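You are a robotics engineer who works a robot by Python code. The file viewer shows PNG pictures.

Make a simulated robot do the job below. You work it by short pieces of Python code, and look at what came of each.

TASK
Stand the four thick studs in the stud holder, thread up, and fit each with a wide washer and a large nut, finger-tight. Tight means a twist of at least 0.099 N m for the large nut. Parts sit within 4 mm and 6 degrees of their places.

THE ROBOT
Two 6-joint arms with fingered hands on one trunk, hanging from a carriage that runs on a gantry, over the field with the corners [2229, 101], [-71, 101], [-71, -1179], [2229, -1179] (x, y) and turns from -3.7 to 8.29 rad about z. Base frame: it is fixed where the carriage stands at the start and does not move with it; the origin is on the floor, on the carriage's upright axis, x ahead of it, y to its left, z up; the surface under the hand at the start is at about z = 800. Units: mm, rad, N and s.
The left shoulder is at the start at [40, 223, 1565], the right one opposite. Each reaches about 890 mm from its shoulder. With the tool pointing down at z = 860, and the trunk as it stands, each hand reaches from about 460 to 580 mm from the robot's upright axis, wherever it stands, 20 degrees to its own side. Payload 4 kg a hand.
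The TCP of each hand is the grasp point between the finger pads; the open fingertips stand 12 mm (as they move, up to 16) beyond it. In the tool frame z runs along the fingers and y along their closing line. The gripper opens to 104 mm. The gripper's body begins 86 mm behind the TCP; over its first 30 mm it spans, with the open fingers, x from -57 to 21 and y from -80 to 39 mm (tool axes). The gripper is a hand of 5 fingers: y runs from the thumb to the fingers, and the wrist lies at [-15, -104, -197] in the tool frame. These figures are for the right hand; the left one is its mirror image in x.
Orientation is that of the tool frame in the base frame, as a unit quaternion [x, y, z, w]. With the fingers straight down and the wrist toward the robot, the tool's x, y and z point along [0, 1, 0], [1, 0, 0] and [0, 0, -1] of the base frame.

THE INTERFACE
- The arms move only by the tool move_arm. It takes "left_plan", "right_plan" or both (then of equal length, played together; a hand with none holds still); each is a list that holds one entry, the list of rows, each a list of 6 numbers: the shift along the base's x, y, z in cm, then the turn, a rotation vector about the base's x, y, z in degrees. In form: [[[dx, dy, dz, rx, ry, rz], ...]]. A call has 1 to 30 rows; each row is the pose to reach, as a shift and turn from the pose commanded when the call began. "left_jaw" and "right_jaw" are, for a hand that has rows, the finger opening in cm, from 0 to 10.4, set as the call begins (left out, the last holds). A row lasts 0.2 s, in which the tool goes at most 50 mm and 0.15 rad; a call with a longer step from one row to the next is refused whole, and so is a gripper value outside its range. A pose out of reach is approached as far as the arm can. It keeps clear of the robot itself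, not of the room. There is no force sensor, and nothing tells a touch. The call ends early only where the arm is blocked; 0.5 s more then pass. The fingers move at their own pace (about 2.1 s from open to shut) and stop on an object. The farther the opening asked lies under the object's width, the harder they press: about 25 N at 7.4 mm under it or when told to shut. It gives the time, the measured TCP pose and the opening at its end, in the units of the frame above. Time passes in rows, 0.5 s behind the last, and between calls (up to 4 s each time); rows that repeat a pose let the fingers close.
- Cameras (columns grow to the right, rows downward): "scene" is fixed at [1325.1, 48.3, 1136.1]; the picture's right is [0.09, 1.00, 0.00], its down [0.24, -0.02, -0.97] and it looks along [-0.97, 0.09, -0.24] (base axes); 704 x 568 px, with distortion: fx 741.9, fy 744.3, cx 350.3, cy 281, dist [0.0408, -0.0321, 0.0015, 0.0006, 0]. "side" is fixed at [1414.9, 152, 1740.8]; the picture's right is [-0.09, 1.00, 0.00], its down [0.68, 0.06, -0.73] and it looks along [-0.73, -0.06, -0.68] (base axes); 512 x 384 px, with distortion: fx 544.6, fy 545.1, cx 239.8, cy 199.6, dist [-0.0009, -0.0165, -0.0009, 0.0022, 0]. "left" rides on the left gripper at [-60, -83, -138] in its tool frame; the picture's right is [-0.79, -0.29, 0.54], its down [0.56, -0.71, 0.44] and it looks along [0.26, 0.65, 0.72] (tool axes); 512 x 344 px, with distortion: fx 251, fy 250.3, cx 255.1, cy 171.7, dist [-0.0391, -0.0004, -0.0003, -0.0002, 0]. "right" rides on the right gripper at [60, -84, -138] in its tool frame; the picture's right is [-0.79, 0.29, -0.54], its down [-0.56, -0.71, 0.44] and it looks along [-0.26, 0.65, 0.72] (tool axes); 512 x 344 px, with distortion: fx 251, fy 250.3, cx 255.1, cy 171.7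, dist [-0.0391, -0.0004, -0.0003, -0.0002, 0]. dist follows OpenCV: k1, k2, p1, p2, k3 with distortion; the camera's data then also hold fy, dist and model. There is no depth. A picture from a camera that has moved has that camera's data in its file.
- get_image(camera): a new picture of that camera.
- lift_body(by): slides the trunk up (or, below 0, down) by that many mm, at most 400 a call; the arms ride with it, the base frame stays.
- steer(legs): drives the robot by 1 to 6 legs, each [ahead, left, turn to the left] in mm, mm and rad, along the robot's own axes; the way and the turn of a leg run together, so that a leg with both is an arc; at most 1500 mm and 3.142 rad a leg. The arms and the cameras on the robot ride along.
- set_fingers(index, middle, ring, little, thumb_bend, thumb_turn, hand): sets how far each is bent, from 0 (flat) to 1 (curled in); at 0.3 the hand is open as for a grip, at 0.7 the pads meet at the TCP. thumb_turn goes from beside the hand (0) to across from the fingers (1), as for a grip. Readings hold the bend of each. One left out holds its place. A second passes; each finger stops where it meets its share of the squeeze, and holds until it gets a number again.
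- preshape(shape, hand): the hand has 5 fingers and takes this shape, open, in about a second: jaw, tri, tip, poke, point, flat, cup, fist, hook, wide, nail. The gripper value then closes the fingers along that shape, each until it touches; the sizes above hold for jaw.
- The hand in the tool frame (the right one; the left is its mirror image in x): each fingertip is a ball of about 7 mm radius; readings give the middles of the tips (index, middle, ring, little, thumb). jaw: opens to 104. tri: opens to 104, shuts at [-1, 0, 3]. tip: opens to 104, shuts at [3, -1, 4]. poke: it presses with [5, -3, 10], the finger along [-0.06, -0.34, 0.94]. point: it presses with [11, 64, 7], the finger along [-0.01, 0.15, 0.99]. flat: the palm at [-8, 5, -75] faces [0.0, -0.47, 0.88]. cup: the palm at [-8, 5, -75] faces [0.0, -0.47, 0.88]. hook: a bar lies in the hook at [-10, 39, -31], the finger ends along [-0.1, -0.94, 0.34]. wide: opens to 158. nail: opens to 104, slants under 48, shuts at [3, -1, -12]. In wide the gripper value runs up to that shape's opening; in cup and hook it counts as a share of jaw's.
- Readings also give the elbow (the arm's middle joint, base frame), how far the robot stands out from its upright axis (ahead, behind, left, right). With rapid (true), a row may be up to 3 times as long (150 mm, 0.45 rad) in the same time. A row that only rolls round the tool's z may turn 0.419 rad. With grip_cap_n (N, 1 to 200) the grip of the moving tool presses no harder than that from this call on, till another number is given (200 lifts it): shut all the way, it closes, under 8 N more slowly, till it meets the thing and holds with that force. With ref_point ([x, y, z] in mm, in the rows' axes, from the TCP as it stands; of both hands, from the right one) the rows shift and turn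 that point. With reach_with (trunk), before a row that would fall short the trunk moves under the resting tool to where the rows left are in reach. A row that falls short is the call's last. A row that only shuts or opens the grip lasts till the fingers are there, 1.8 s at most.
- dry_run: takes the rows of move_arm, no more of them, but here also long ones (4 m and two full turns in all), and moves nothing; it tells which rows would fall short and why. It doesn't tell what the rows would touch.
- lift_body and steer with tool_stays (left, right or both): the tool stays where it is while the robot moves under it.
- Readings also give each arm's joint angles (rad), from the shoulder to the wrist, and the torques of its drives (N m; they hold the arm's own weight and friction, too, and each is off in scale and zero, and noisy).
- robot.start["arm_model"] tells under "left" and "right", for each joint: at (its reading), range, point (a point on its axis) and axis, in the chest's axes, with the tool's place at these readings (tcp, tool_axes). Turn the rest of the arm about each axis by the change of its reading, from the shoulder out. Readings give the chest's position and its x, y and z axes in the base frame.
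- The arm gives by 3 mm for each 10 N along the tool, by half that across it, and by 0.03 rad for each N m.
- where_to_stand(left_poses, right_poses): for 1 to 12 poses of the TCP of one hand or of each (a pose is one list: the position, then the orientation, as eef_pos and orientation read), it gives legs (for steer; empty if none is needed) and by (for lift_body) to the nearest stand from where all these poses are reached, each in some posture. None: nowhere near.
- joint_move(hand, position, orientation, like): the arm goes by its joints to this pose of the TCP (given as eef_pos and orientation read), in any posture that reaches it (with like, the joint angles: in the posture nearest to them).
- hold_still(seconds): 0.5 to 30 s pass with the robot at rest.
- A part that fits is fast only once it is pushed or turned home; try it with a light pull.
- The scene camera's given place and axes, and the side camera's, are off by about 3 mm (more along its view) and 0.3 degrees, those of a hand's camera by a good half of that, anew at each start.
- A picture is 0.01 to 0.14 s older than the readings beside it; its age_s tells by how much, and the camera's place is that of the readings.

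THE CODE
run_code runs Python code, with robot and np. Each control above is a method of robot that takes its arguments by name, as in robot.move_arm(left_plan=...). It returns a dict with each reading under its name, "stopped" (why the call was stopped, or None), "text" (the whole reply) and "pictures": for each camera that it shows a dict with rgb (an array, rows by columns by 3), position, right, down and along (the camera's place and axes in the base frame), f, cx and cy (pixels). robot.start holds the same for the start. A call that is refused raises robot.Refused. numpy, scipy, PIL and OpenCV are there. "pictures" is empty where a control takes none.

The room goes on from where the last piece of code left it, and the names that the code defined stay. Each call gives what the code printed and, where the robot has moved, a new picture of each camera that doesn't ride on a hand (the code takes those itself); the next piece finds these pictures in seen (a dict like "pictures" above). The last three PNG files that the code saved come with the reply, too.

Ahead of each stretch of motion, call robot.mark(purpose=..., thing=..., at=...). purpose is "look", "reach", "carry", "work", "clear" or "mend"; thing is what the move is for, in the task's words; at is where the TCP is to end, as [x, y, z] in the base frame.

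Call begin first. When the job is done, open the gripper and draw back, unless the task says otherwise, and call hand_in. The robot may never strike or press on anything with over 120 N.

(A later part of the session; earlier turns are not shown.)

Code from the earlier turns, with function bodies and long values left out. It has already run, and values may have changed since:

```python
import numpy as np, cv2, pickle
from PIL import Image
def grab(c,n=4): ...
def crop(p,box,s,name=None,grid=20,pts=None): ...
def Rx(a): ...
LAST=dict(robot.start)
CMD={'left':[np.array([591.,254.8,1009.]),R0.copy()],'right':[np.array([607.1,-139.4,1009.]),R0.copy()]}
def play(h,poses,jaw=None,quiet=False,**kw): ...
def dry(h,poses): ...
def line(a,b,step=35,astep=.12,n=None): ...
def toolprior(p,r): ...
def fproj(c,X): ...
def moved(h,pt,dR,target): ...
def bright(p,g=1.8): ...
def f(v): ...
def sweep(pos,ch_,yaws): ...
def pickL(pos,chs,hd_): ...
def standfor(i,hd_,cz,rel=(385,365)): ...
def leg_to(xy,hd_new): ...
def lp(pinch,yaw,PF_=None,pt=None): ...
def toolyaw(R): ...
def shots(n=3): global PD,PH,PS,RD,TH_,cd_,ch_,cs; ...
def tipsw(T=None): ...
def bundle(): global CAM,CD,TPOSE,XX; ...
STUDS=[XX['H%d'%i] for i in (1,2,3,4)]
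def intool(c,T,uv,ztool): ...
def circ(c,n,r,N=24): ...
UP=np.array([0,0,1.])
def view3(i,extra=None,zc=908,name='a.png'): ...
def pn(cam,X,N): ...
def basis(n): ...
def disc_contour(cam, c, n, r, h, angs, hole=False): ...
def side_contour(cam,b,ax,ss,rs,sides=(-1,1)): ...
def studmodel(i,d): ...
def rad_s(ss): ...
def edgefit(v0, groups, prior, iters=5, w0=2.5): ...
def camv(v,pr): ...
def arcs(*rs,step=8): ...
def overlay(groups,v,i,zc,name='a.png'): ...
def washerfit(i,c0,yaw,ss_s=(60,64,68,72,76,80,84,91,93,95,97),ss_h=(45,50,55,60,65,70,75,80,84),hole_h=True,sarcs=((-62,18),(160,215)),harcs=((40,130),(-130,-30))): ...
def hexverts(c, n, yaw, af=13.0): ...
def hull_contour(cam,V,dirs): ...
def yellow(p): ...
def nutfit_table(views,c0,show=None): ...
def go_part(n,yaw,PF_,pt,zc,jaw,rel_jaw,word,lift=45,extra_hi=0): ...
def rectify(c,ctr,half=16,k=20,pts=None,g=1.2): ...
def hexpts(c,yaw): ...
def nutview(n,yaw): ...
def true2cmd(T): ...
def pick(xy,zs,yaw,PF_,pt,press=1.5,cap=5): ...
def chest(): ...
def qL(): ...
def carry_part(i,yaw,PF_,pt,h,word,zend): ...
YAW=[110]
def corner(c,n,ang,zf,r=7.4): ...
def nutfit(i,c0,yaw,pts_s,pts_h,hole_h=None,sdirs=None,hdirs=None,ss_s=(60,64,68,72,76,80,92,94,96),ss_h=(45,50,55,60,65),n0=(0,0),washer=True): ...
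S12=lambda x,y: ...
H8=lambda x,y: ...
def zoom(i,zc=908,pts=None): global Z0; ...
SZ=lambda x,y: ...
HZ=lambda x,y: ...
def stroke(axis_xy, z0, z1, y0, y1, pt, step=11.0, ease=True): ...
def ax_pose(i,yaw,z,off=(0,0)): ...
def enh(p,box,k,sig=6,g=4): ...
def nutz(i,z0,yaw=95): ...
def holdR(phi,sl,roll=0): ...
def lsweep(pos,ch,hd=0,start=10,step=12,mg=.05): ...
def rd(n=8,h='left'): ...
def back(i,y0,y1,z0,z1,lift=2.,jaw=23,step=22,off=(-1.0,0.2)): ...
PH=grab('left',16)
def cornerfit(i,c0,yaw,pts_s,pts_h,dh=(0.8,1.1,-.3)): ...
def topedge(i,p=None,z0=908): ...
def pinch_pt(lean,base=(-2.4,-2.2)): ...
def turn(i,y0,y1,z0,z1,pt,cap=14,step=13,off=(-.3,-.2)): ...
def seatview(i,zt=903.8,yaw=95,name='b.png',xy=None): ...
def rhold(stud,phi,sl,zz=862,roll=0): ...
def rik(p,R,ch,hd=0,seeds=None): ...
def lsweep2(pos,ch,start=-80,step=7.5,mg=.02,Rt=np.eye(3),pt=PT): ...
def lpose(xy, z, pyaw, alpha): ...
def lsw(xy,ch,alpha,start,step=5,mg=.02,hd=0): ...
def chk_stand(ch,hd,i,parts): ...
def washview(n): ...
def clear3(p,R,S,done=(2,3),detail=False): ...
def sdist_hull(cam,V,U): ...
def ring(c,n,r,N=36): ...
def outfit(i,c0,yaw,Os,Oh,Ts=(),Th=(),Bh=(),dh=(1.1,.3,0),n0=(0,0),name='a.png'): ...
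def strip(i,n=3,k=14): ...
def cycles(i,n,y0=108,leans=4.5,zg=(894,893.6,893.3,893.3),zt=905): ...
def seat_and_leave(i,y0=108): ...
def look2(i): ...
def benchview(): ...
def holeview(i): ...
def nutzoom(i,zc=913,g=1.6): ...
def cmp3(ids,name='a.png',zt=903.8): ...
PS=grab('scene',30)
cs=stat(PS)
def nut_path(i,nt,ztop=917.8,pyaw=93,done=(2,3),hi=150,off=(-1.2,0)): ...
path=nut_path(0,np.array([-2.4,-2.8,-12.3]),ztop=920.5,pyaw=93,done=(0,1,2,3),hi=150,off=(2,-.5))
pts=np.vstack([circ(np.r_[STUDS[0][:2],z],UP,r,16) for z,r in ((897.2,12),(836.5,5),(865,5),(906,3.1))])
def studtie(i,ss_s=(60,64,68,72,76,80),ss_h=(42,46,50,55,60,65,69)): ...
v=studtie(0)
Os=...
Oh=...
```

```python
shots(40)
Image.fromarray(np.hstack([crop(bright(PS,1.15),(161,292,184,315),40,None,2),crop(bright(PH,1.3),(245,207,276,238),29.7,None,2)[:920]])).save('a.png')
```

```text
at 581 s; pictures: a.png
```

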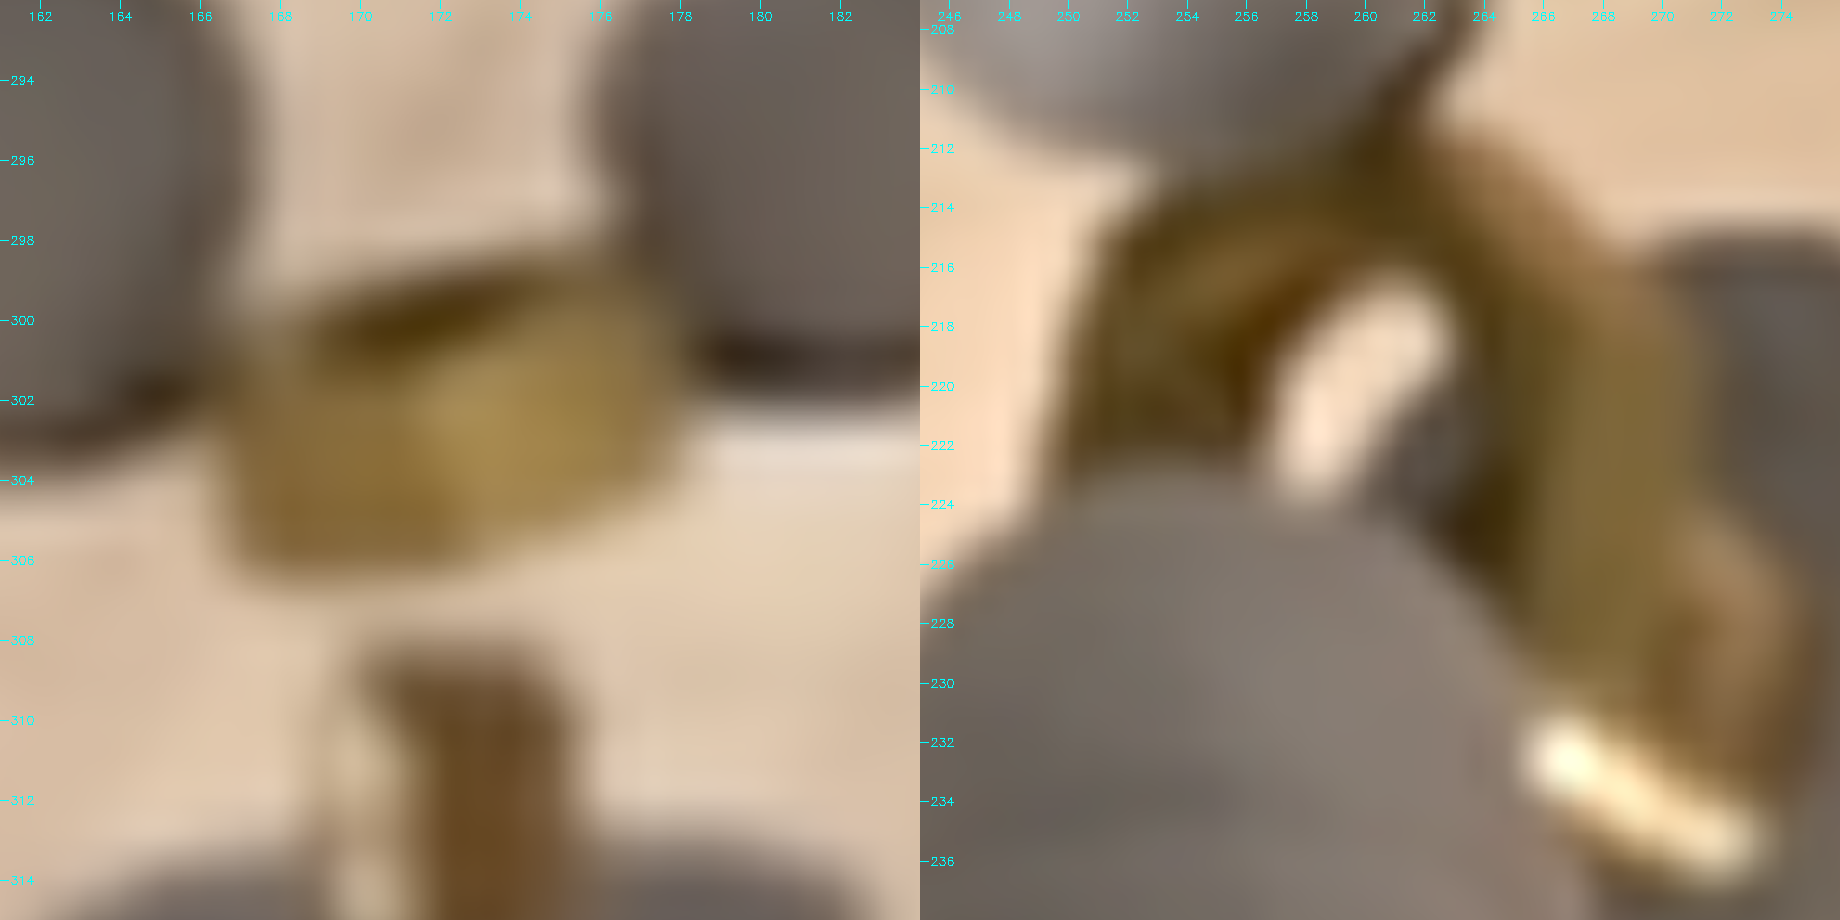

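```python
err=TH_[0]+v[:3]-CMD['left'][0]; print(err)
cN=np.array([514.8,-80.0,913.7]); tg=np.array([513.86,-80.82,910.6])
g=moved('left',cN-err,Rx(-10.5),tg-err)
P=line(CMD['left'],g,n=3); print(dry('left',P).split('\n')[0],g[0])
play('left',P); shots(4); shots(30)
def nz2(i):
    u=np.round(fproj(cs,np.r_[STUDS[i][:2],906])[0]).astype(int)
    Image.fromarray(np.hstack([crop(bright(PS,1.2),(u[0]-11,u[1]-13,u[0]+12,u[1]+10),40,None,2),crop(bright(PH,1.4),(245,207,276,238),29.7,None,2)[:920]])).save('a.png')
nz2(0); v=studtie(0)
```

```text
[-1.4   0.91  1.16]
every row is in reach [511.68 -80.78 904.91]
t 582.2 left pos [510.2 -81.  905.8] err [-1.48 -0.22  0.89] roterr [0.01 0.05 0.17] w 6.8 q [0.279, 0.087, 0.0, 1.159, -0.077, -1.915, 2.683] chest [-22.7, -35.0, 1497.8]
dh [ 0.22  0.46  0.07 -0.01  0.    0.  ] top [513.83 -80.9  906.  ] pr [510.19 -80.7  905.78] TH [510.19 -80.7  905.78]
at 582 s; pictures: scene, side, a.png
```

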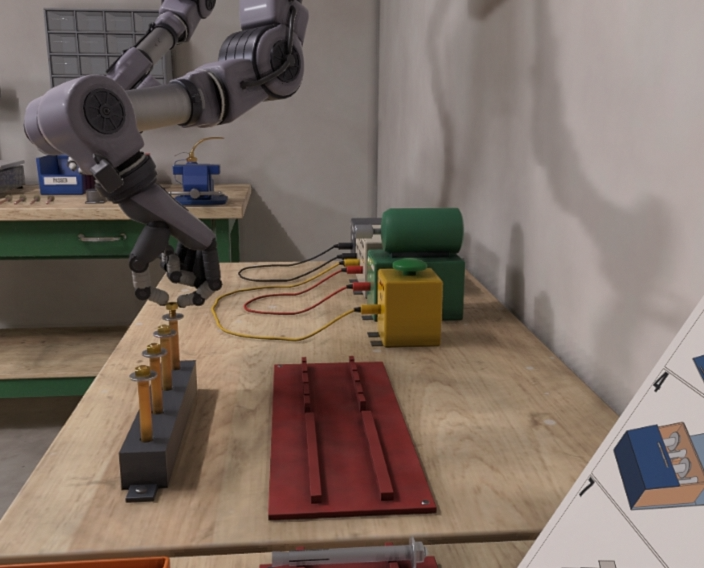

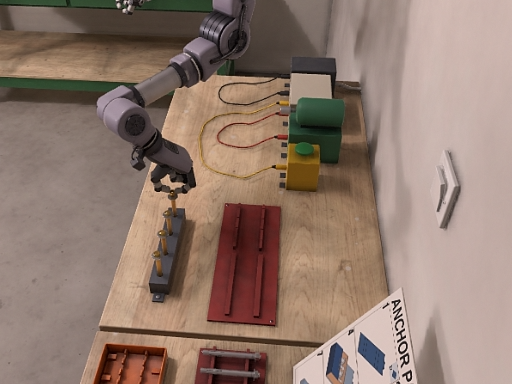

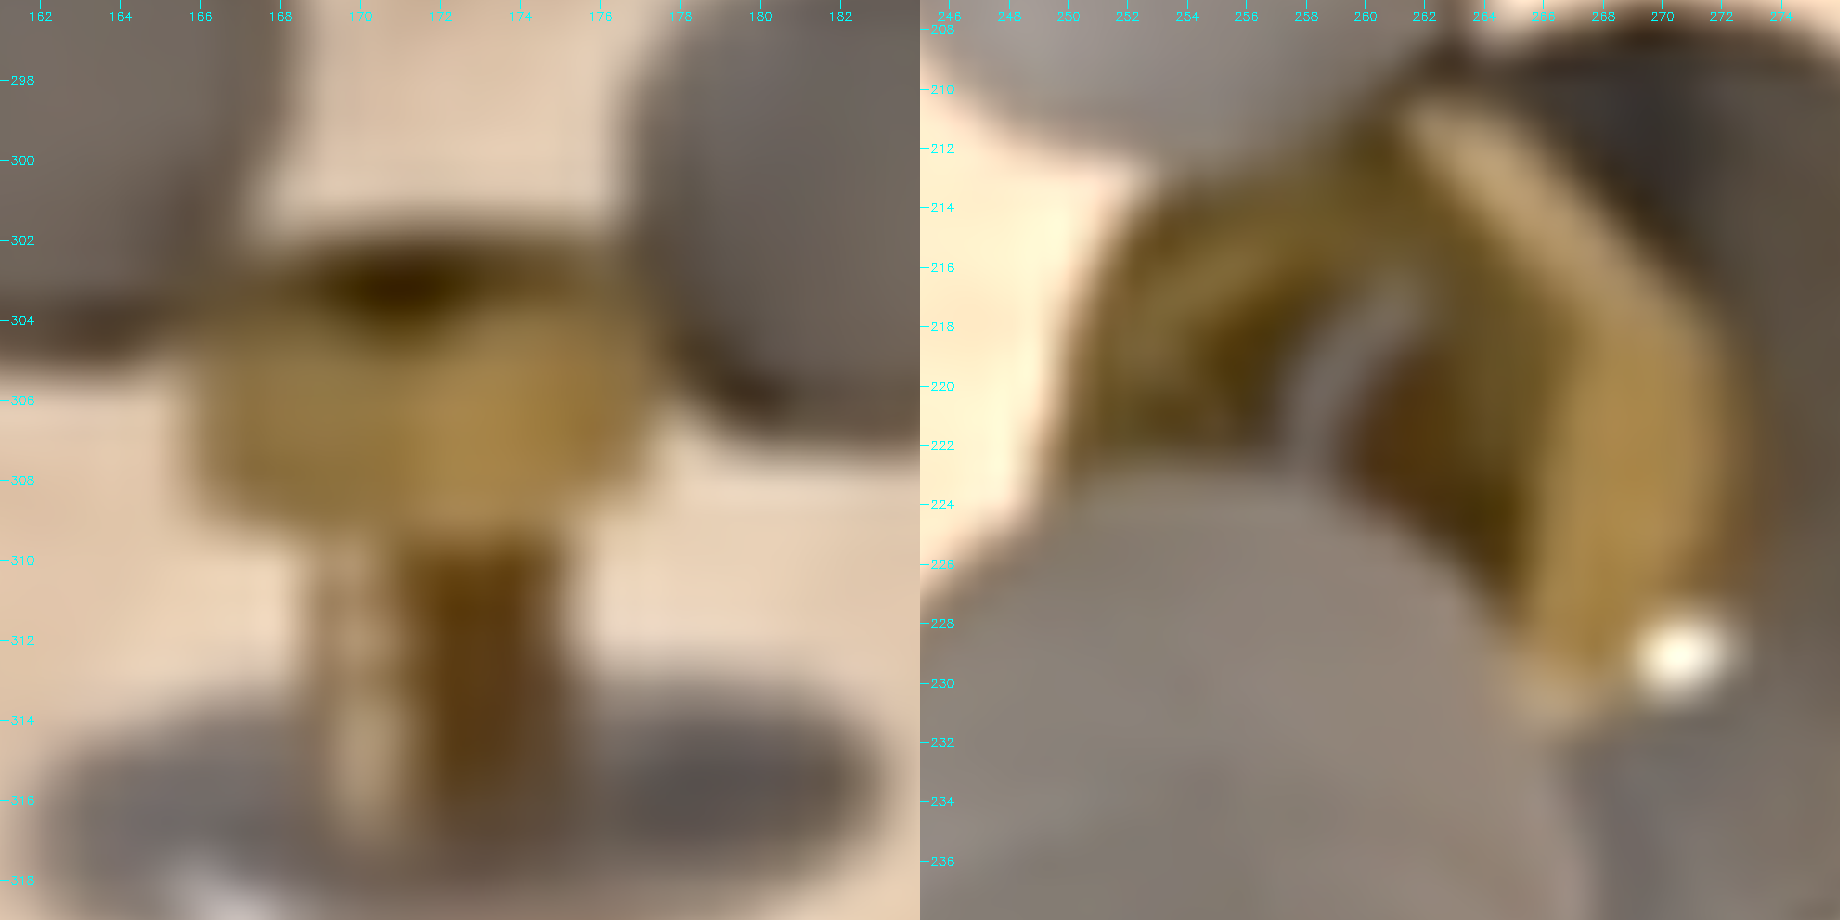

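```python
a=CMD['left']; d=np.array([0.1,0.2,-2.8])
play('left',[(a[0]+d*[1,1,.5],a[1]),(a[0]+d,a[1])]); shots(4); shots(24); nz2(0)
```

```text
t 582.9 left pos [511.8 -79.  903.5] err [0.02 1.58 1.39] roterr [0.01 0.05 0.17] w 7.2 q [0.281, 0.087, 0.0, 1.148, -0.077, -1.906, 2.683] chest [-22.7, -35.0, 1497.8]
at 583 s; pictures: scene, side, a.png
```

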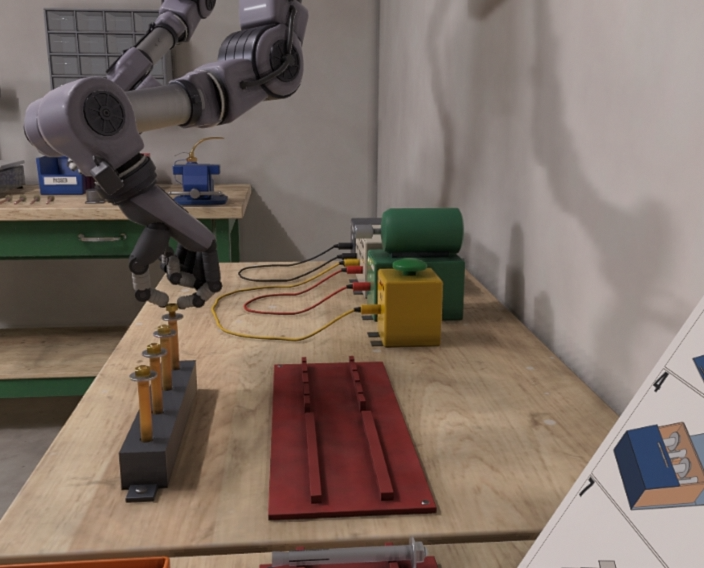

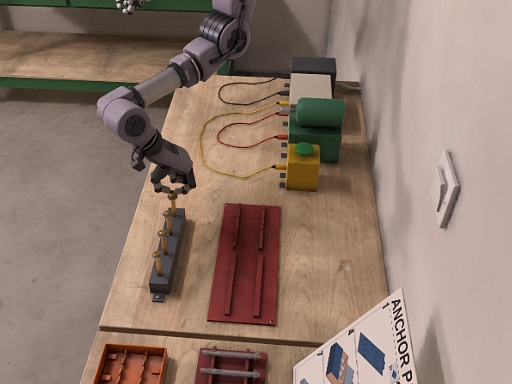

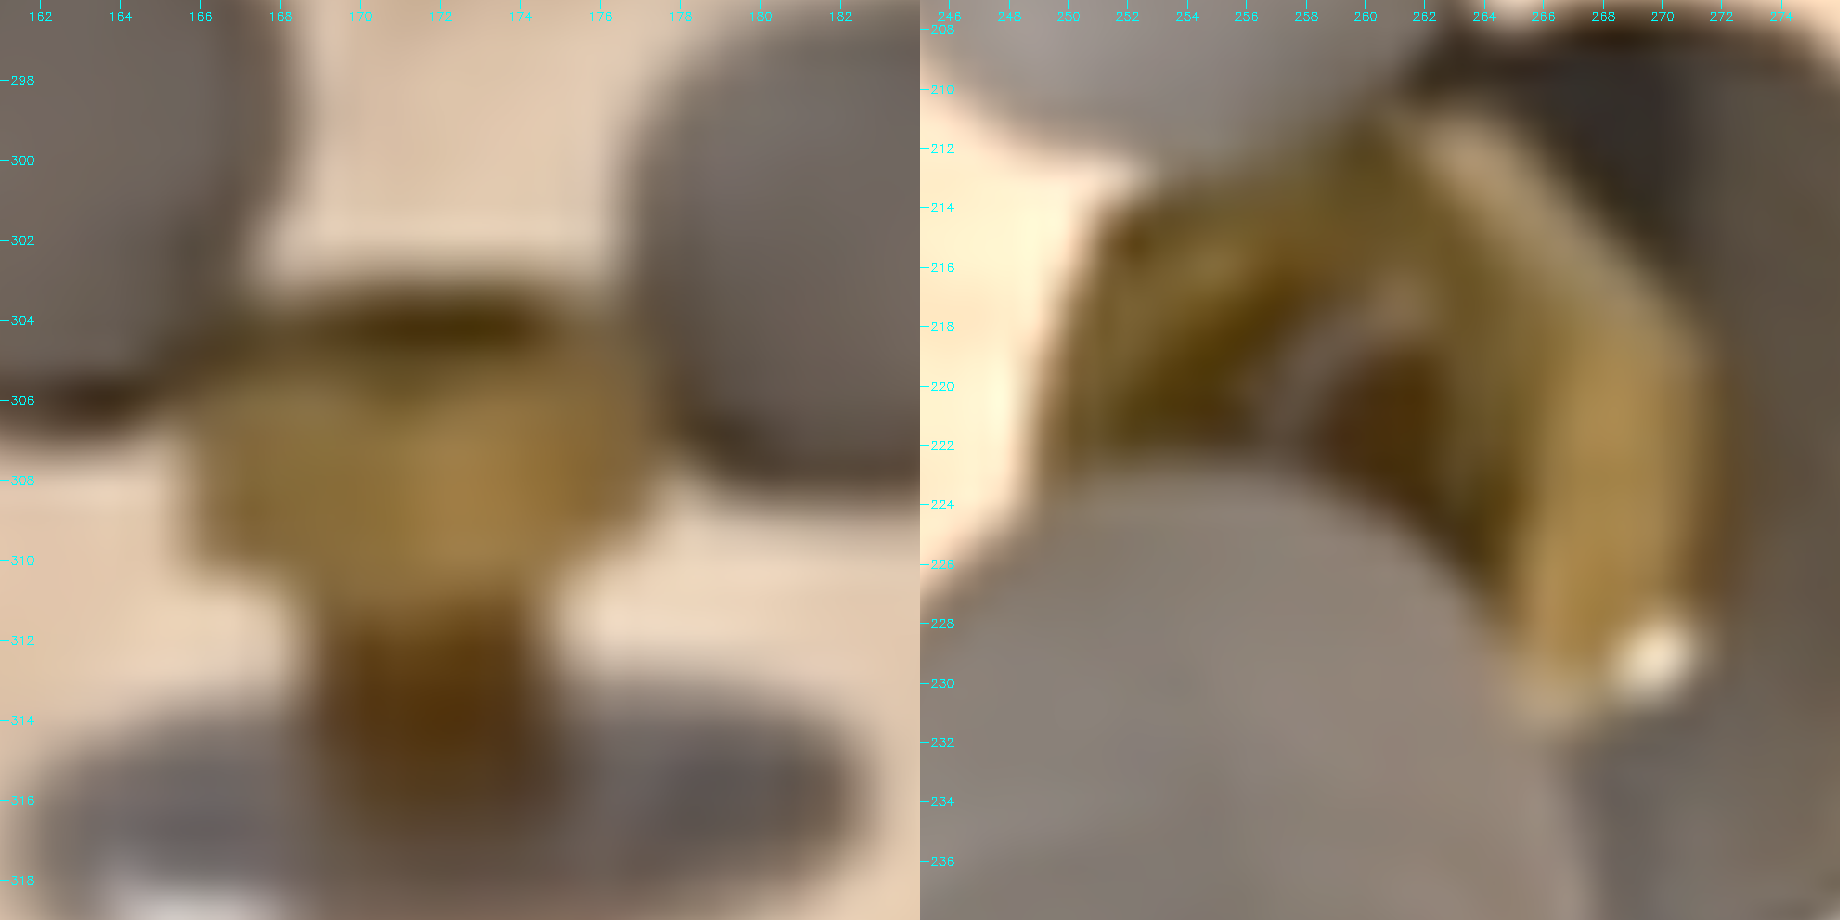

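```python
a=CMD['left']; b=(a[0]+[0,0,.5],a[1])
play('left',[a,b],jaw=23); shots(4); shots(10); nutzoom(0,911,1.3)
```

```text
t 584.5 left pos [509.6 -79.9 902.7] err [-2.18  0.68  0.09] roterr [-0.01  0.16  0.16] w 23.2 q [0.281, 0.086, 0.0, 1.147, -0.077, -1.904, 2.683] chest [-22.8, -35.0, 1497.8]
at 585 s; pictures: scene, side, a.png
```

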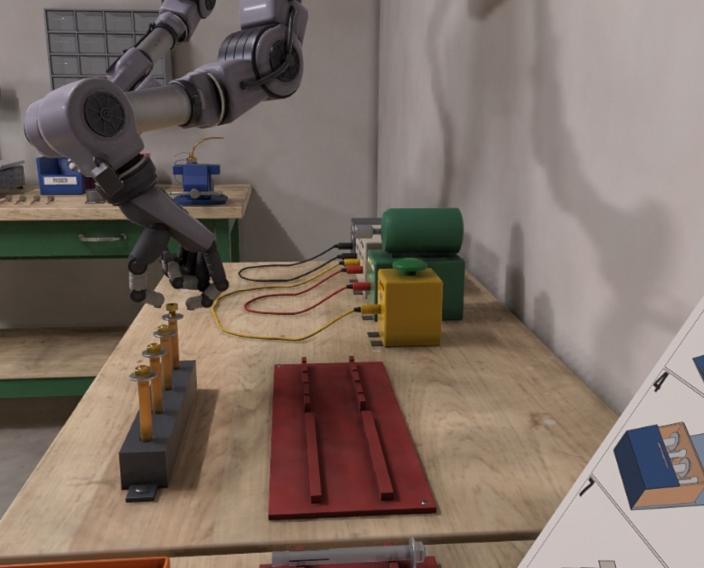

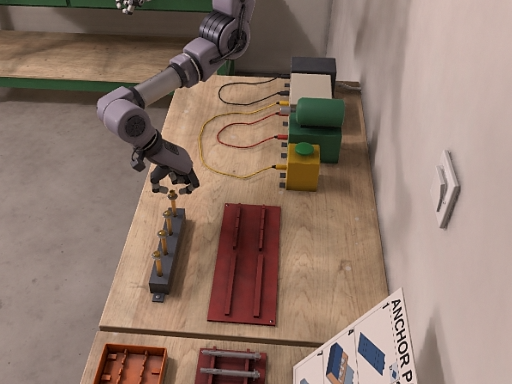

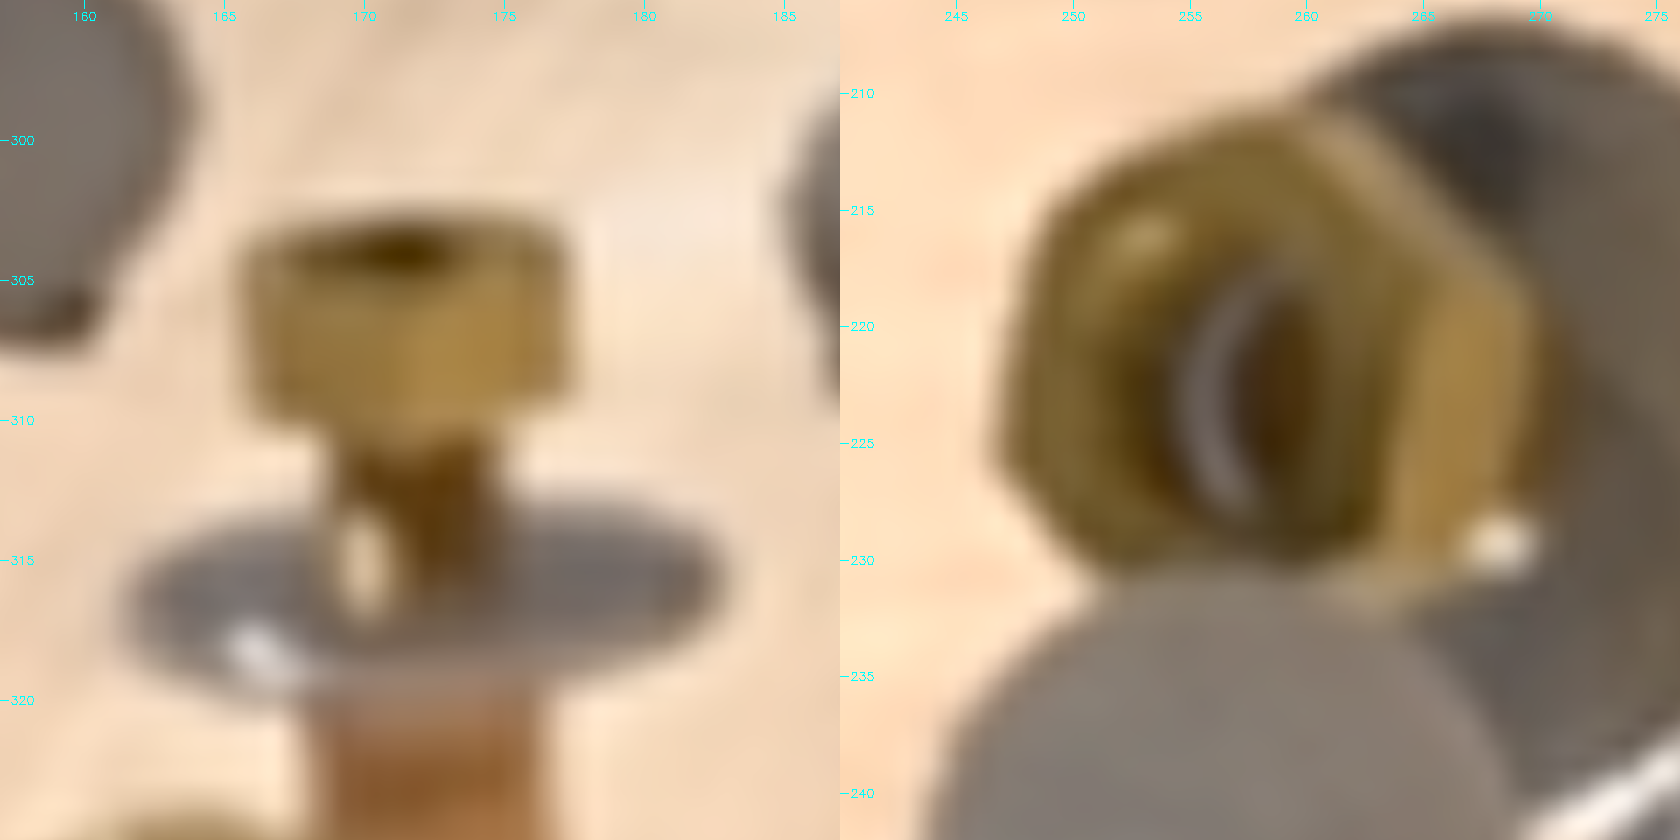

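```python
CMD['left'][0]=CMD['left'][0]+np.array([-2.9,-.5,0])   # bookkeeping offset of this stand only
g=ax_pose(0,108,895.3,(-1.2,-.8))
robot.mark(purpose='work',thing='large nut',at=g[0].tolist())
play('left',line(CMD['left'],g,n=3)); YAW[0]=108
shots(8); c,y,Tt=nutz(0,911.5,94); print(Tt[0]-CMD['left'][0])
PSS=[grab('scene',12)]; TOP=[topedge(0,PSS[-1],911)]; print(TOP)
zoom(0,908)
```

```text
t 585.7 left pos [509.7 -79.5 896. ] err [0.22 1.61 0.7 ] roterr [ 0.   -0.   -0.05] w 23.1 q [0.372, 0.033, 0.0, 0.927, -0.251, -1.881, 2.676] chest [-22.8, -35.0, 1497.8]
hand d [ 1.05  0.58 -0.66  0.02 -0.01  0.  ] stud top [513.73 -81.63 906.  ] nut bottom-top [-0.69  0.97 -1.51] tilt [ 1.93 -1.86] yaw 92.72447045268837 top in tool [ -1.61  -1.88 -15.84]
nut top [513.28 -80.88 911.29]
[1.67 1.52 0.15]
[np.float64(302.7301341589267)]
at 586 s; pictures: scene, side, a.png
```

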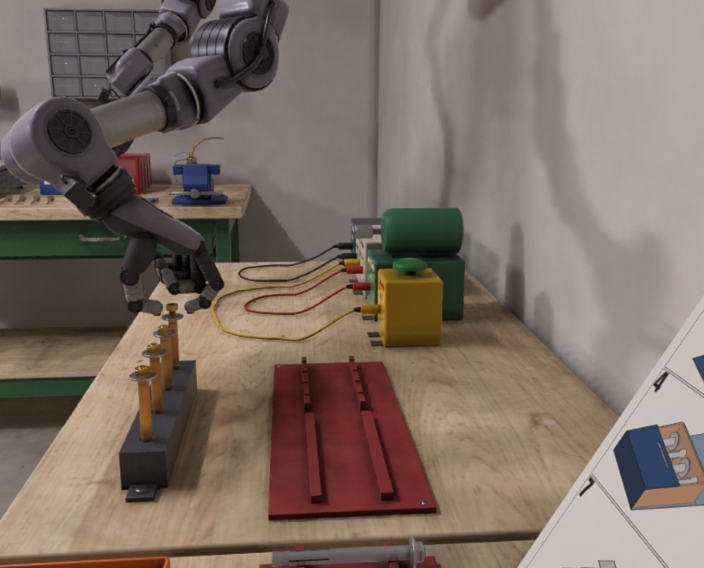

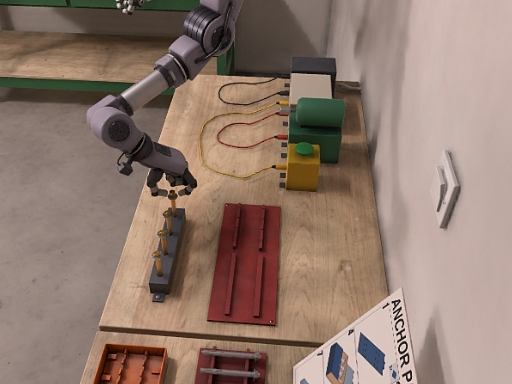

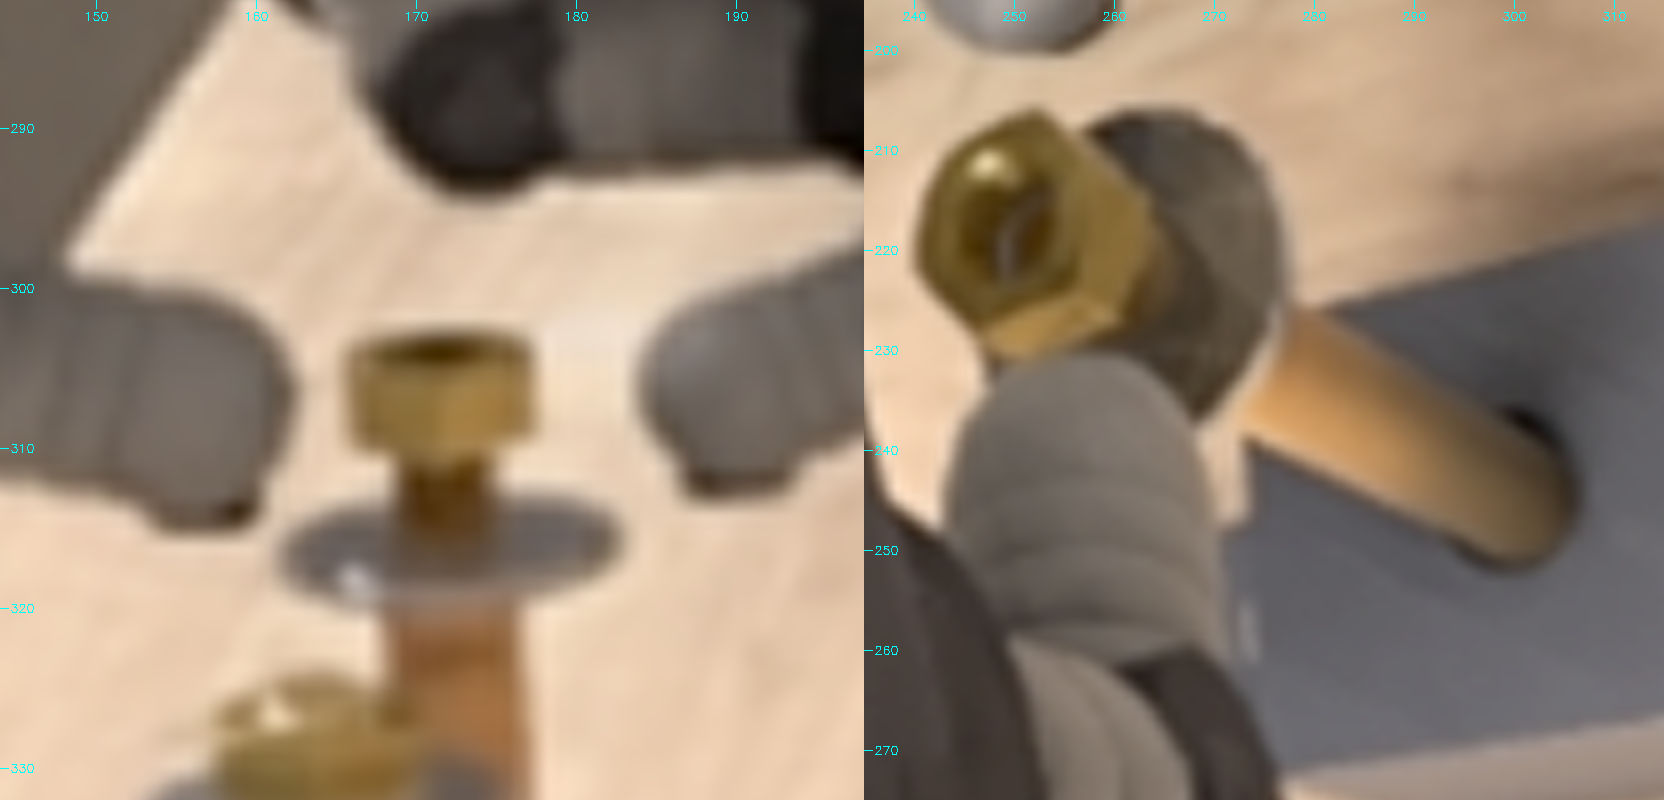

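```python
CMD['left'][0]=CMD['left'][0]+np.array([-.8,0,-.3])
turn(0,108,-192,890.0,889.5,pinch_pt(1.5,(-2.2,-2.0)),cap=12,step=11.2)
shots(4); zoom(0,908)
```

```text
turn: w 8.2 z 892.1 [-6.9, 8.5, -13.0] [-0.4, -14.4, -13.5] [12.37, 5.61, -1.04, 4.2, -0.41, -0.25, -0.23]
at 593 s; pictures: scene, side, a.png
```

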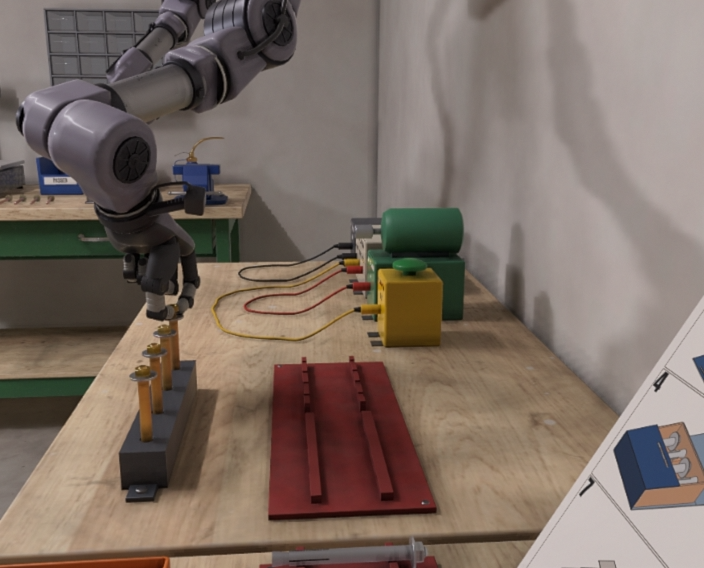

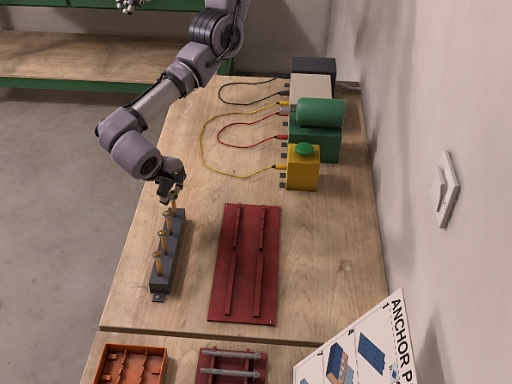

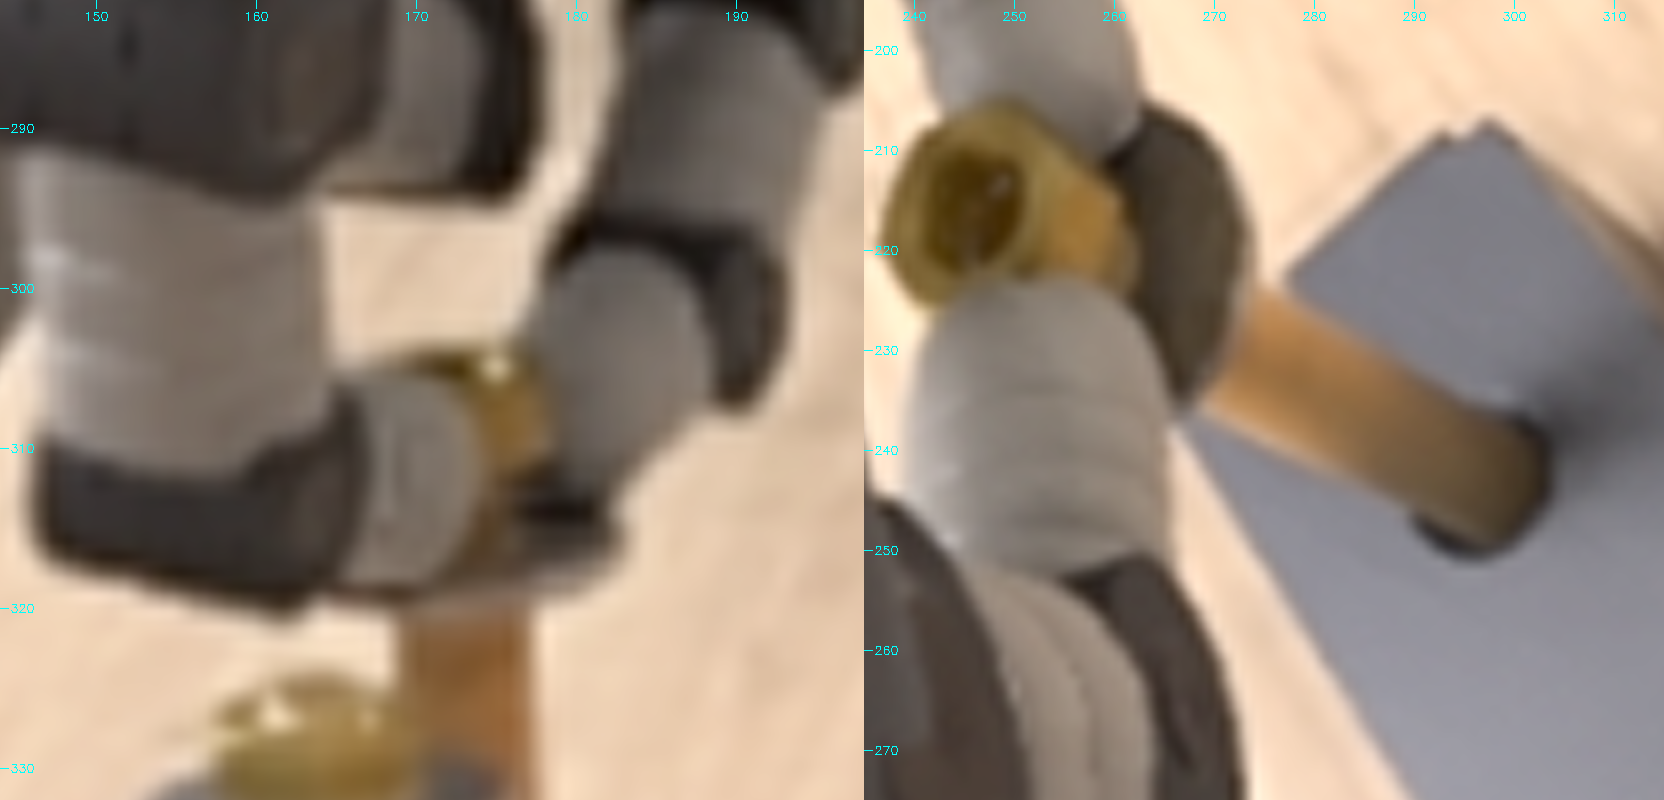

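```python
back(0,-192,108,897,894.5,lift=4,jaw=22,off=(-1,-.8))
PSS.append(grab('scene',12)); TOP.append(topedge(0,PSS[-1],910)); print(TOP)
if TOP[-1]-TOP[-2]>.4: cycles(0,4,leans=(3,4.5,4.5,4.5),zt=908)
else: shots(6); zoom(0,908); strip(0,2)
```

```text
t 596.9 left pos [511.7 -79.6 894.7] err [2.02 1.51 0.2 ] roterr [-0.11 -0.02  0.19] w 22.5 q [0.372, 0.035, 0.0, 0.927, -0.248, -1.878, 2.683] chest [-22.8, -35.0, 1497.8]
[np.float64(302.7301341589267), np.float64(303.3939974457216)]
turn: w 9.0 z 891.9 [-7.2, 8.6, -13.1] [-1.6, -13.1, -15.4] [12.45, 6.12, -1.1, 4.63, -0.48, -0.27, -0.26]
t 606.8 left pos [512.8 -81.3 896.4] err [ 3.12 -0.39  2.4 ] roterr [ 0.04 -0.23 -0.05] w 22.4 q [0.377, 0.031, 0.0, 0.915, -0.253, -1.873, 2.683] chest [-22.8, -35.0, 1497.8]
top 304.09 d 0.69
turn: w 0.0 z 891.1 [-5.0, 0.4, -12.3] [-3.0, -5.3, -13.5] [14.82, 1.82, -1.0, 6.62, 0.84, 0.43, -0.45]
t 617.0 left pos [511.7 -79.3 894.6] err [2.02 1.61 1.  ] roterr [0.   0.   0.19] w 21.9 q [0.374, 0.035, 0.0, 0.918, -0.248, -1.874, 2.683] chest [-23.0, -34.7, 1498.3]
top 304.86 d 0.77
turn: w 7.6 z 891.5 [-6.9, 6.8, -12.8] [0.0, -14.3, -14.0] [12.57, 6.03, -1.19, 5.21, -0.35, -0.41, -0.27]
t 627.4 left pos [511.6 -79.4 893.7] err [1.92 1.51 0.4 ] roterr [ 0.13 -0.1   0.19] w 22.5 q [0.377, 0.033, 0.0, 0.911, -0.25, -1.873, 2.684] chest [-23.0, -34.8, 1498.3]
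top 305.45 d 0.59
turn: w 7.8 z 891.8 [-7.0, 8.3, -13.4] [-0.4, -13.0, -14.2] [11.85, 6.18, -1.02, 5.02, -0.36, -0.6, -0.16]
t 637.9 left pos [511.5 -79.5 894.7] err [1.82 1.41 1.4 ] roterr [ 0.13 -0.1   0.19] w 21.8 q [0.375, 0.033, 0.0, 0.913, -0.251, -1.874, 2.684] chest [-23.0, -34.8, 1498.3]
top 306.03 d 0.57
at 638 s; pictures: scene, side, b.png
```

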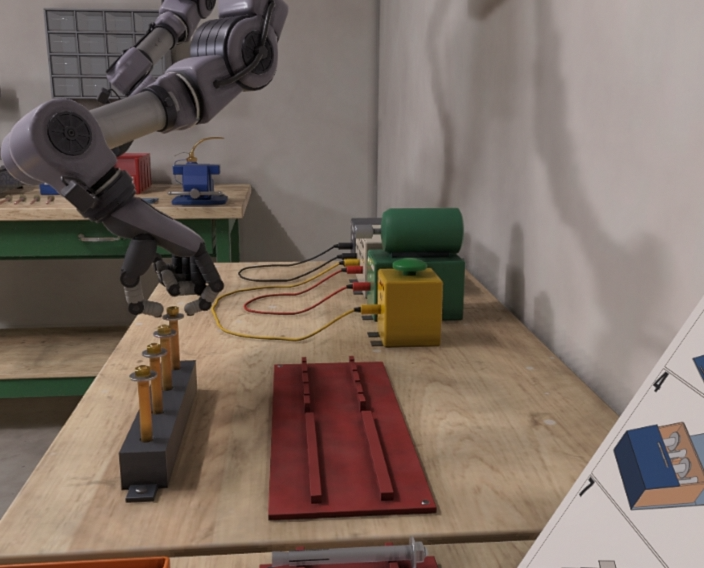

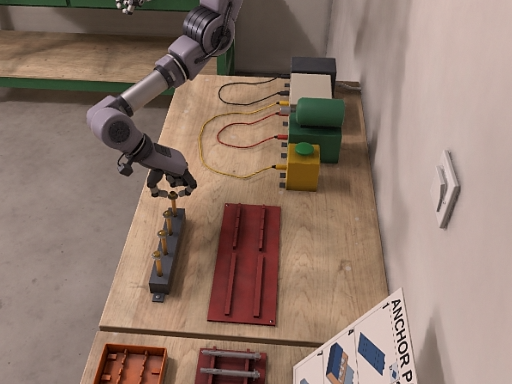

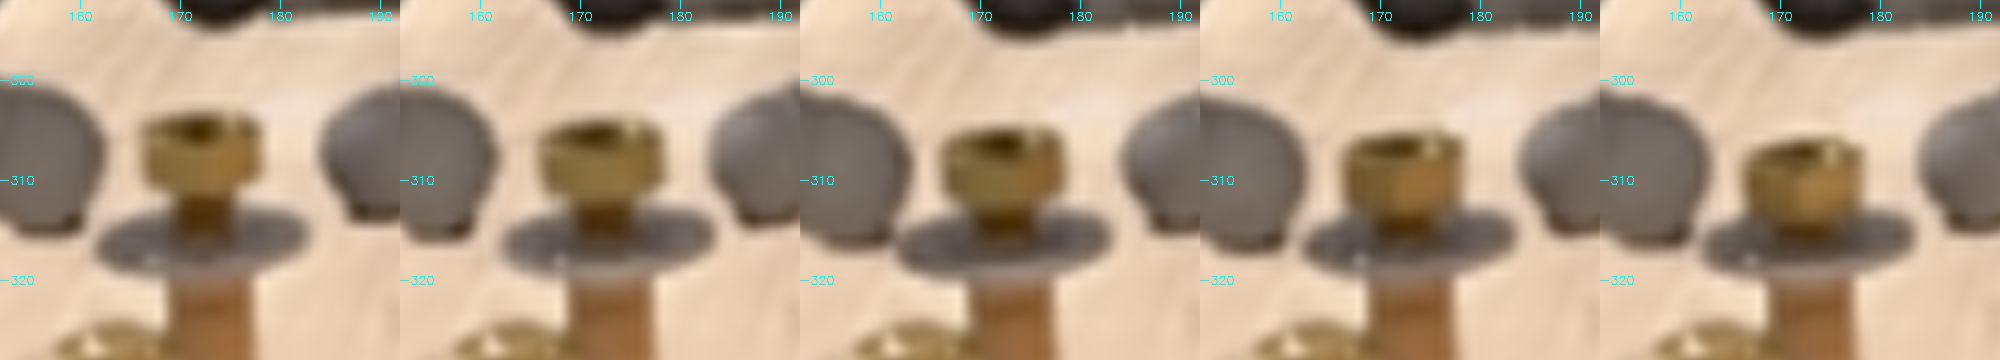

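```python
shots(8); c,y,Tt=nutz(0,907.5,100); print(Tt[0]-CMD['left'][0])
CMD['left'][0]=CMD['left'][0]+np.array([.4,0.1,0])
cycles(0,3,zg=(893.2,893.1,893.0),zt=905)
```

```text
hand d [ 0.68 -0.07 -0.34  0.01 -0.   -0.  ] stud top [513.49 -80.76 906.  ] nut bottom-top [ 0.1   0.6  -4.87] tilt [-2.04 -4.25] yaw 96.98487763966332 top in tool [ -1.05  -1.4  -14.12]
nut top [513.35 -80.66 907.9 ]
[2.27 1.28 0.48]
turn: w 7.5 z 892.8 [-7.1, 7.8, -11.9] [0.3, -13.0, -13.5] [12.39, 5.72, -0.97, 4.72, -0.48, -0.63, -0.25]
t 647.7 left pos [510.3 -80.6 893.8] err [0.62 0.31 0.6 ] roterr [-0.13  0.1   0.19] w 21.7 q [0.375, 0.035, 0.0, 0.916, -0.246, -1.873, 2.683] chest [-23.0, -34.7, 1498.3]
top 306.8 d 0.78
turn: w 8.6 z 892.8 [-6.9, 8.1, -12.6] [-1.4, -13.0, -13.7] [12.55, 6.04, -1.37, 4.77, -0.36, -0.79, -0.22]
t 658.0 left pos [510.9 -81.6 895.2] err [ 1.22 -0.69  2.1 ] roterr [-0.13  0.1   0.19] w 22.1 q [0.374, 0.035, 0.0, 0.92, -0.246, -1.874, 2.683] chest [-22.9, -34.8, 1498.3]
top 307.46 d 0.66
turn: w 8.0 z 892.1 [-7.9, 7.7, -12.0] [0.0, -14.2, -13.5] [12.51, 6.17, -1.26, 4.79, -0.48, -0.59, -0.24]
t 669.0 left pos [510.1 -82.2 894.3] err [ 0.42 -1.29  1.3 ] roterr [-0.02  0.11  0.06] w 21.7 q [0.375, 0.031, 0.0, 0.913, -0.251, -1.873, 2.681] chest [-22.9, -34.8, 1498.3]
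top 308.12 d 0.66
at 669 s; pictures: scene, side, a.png, b.png
```

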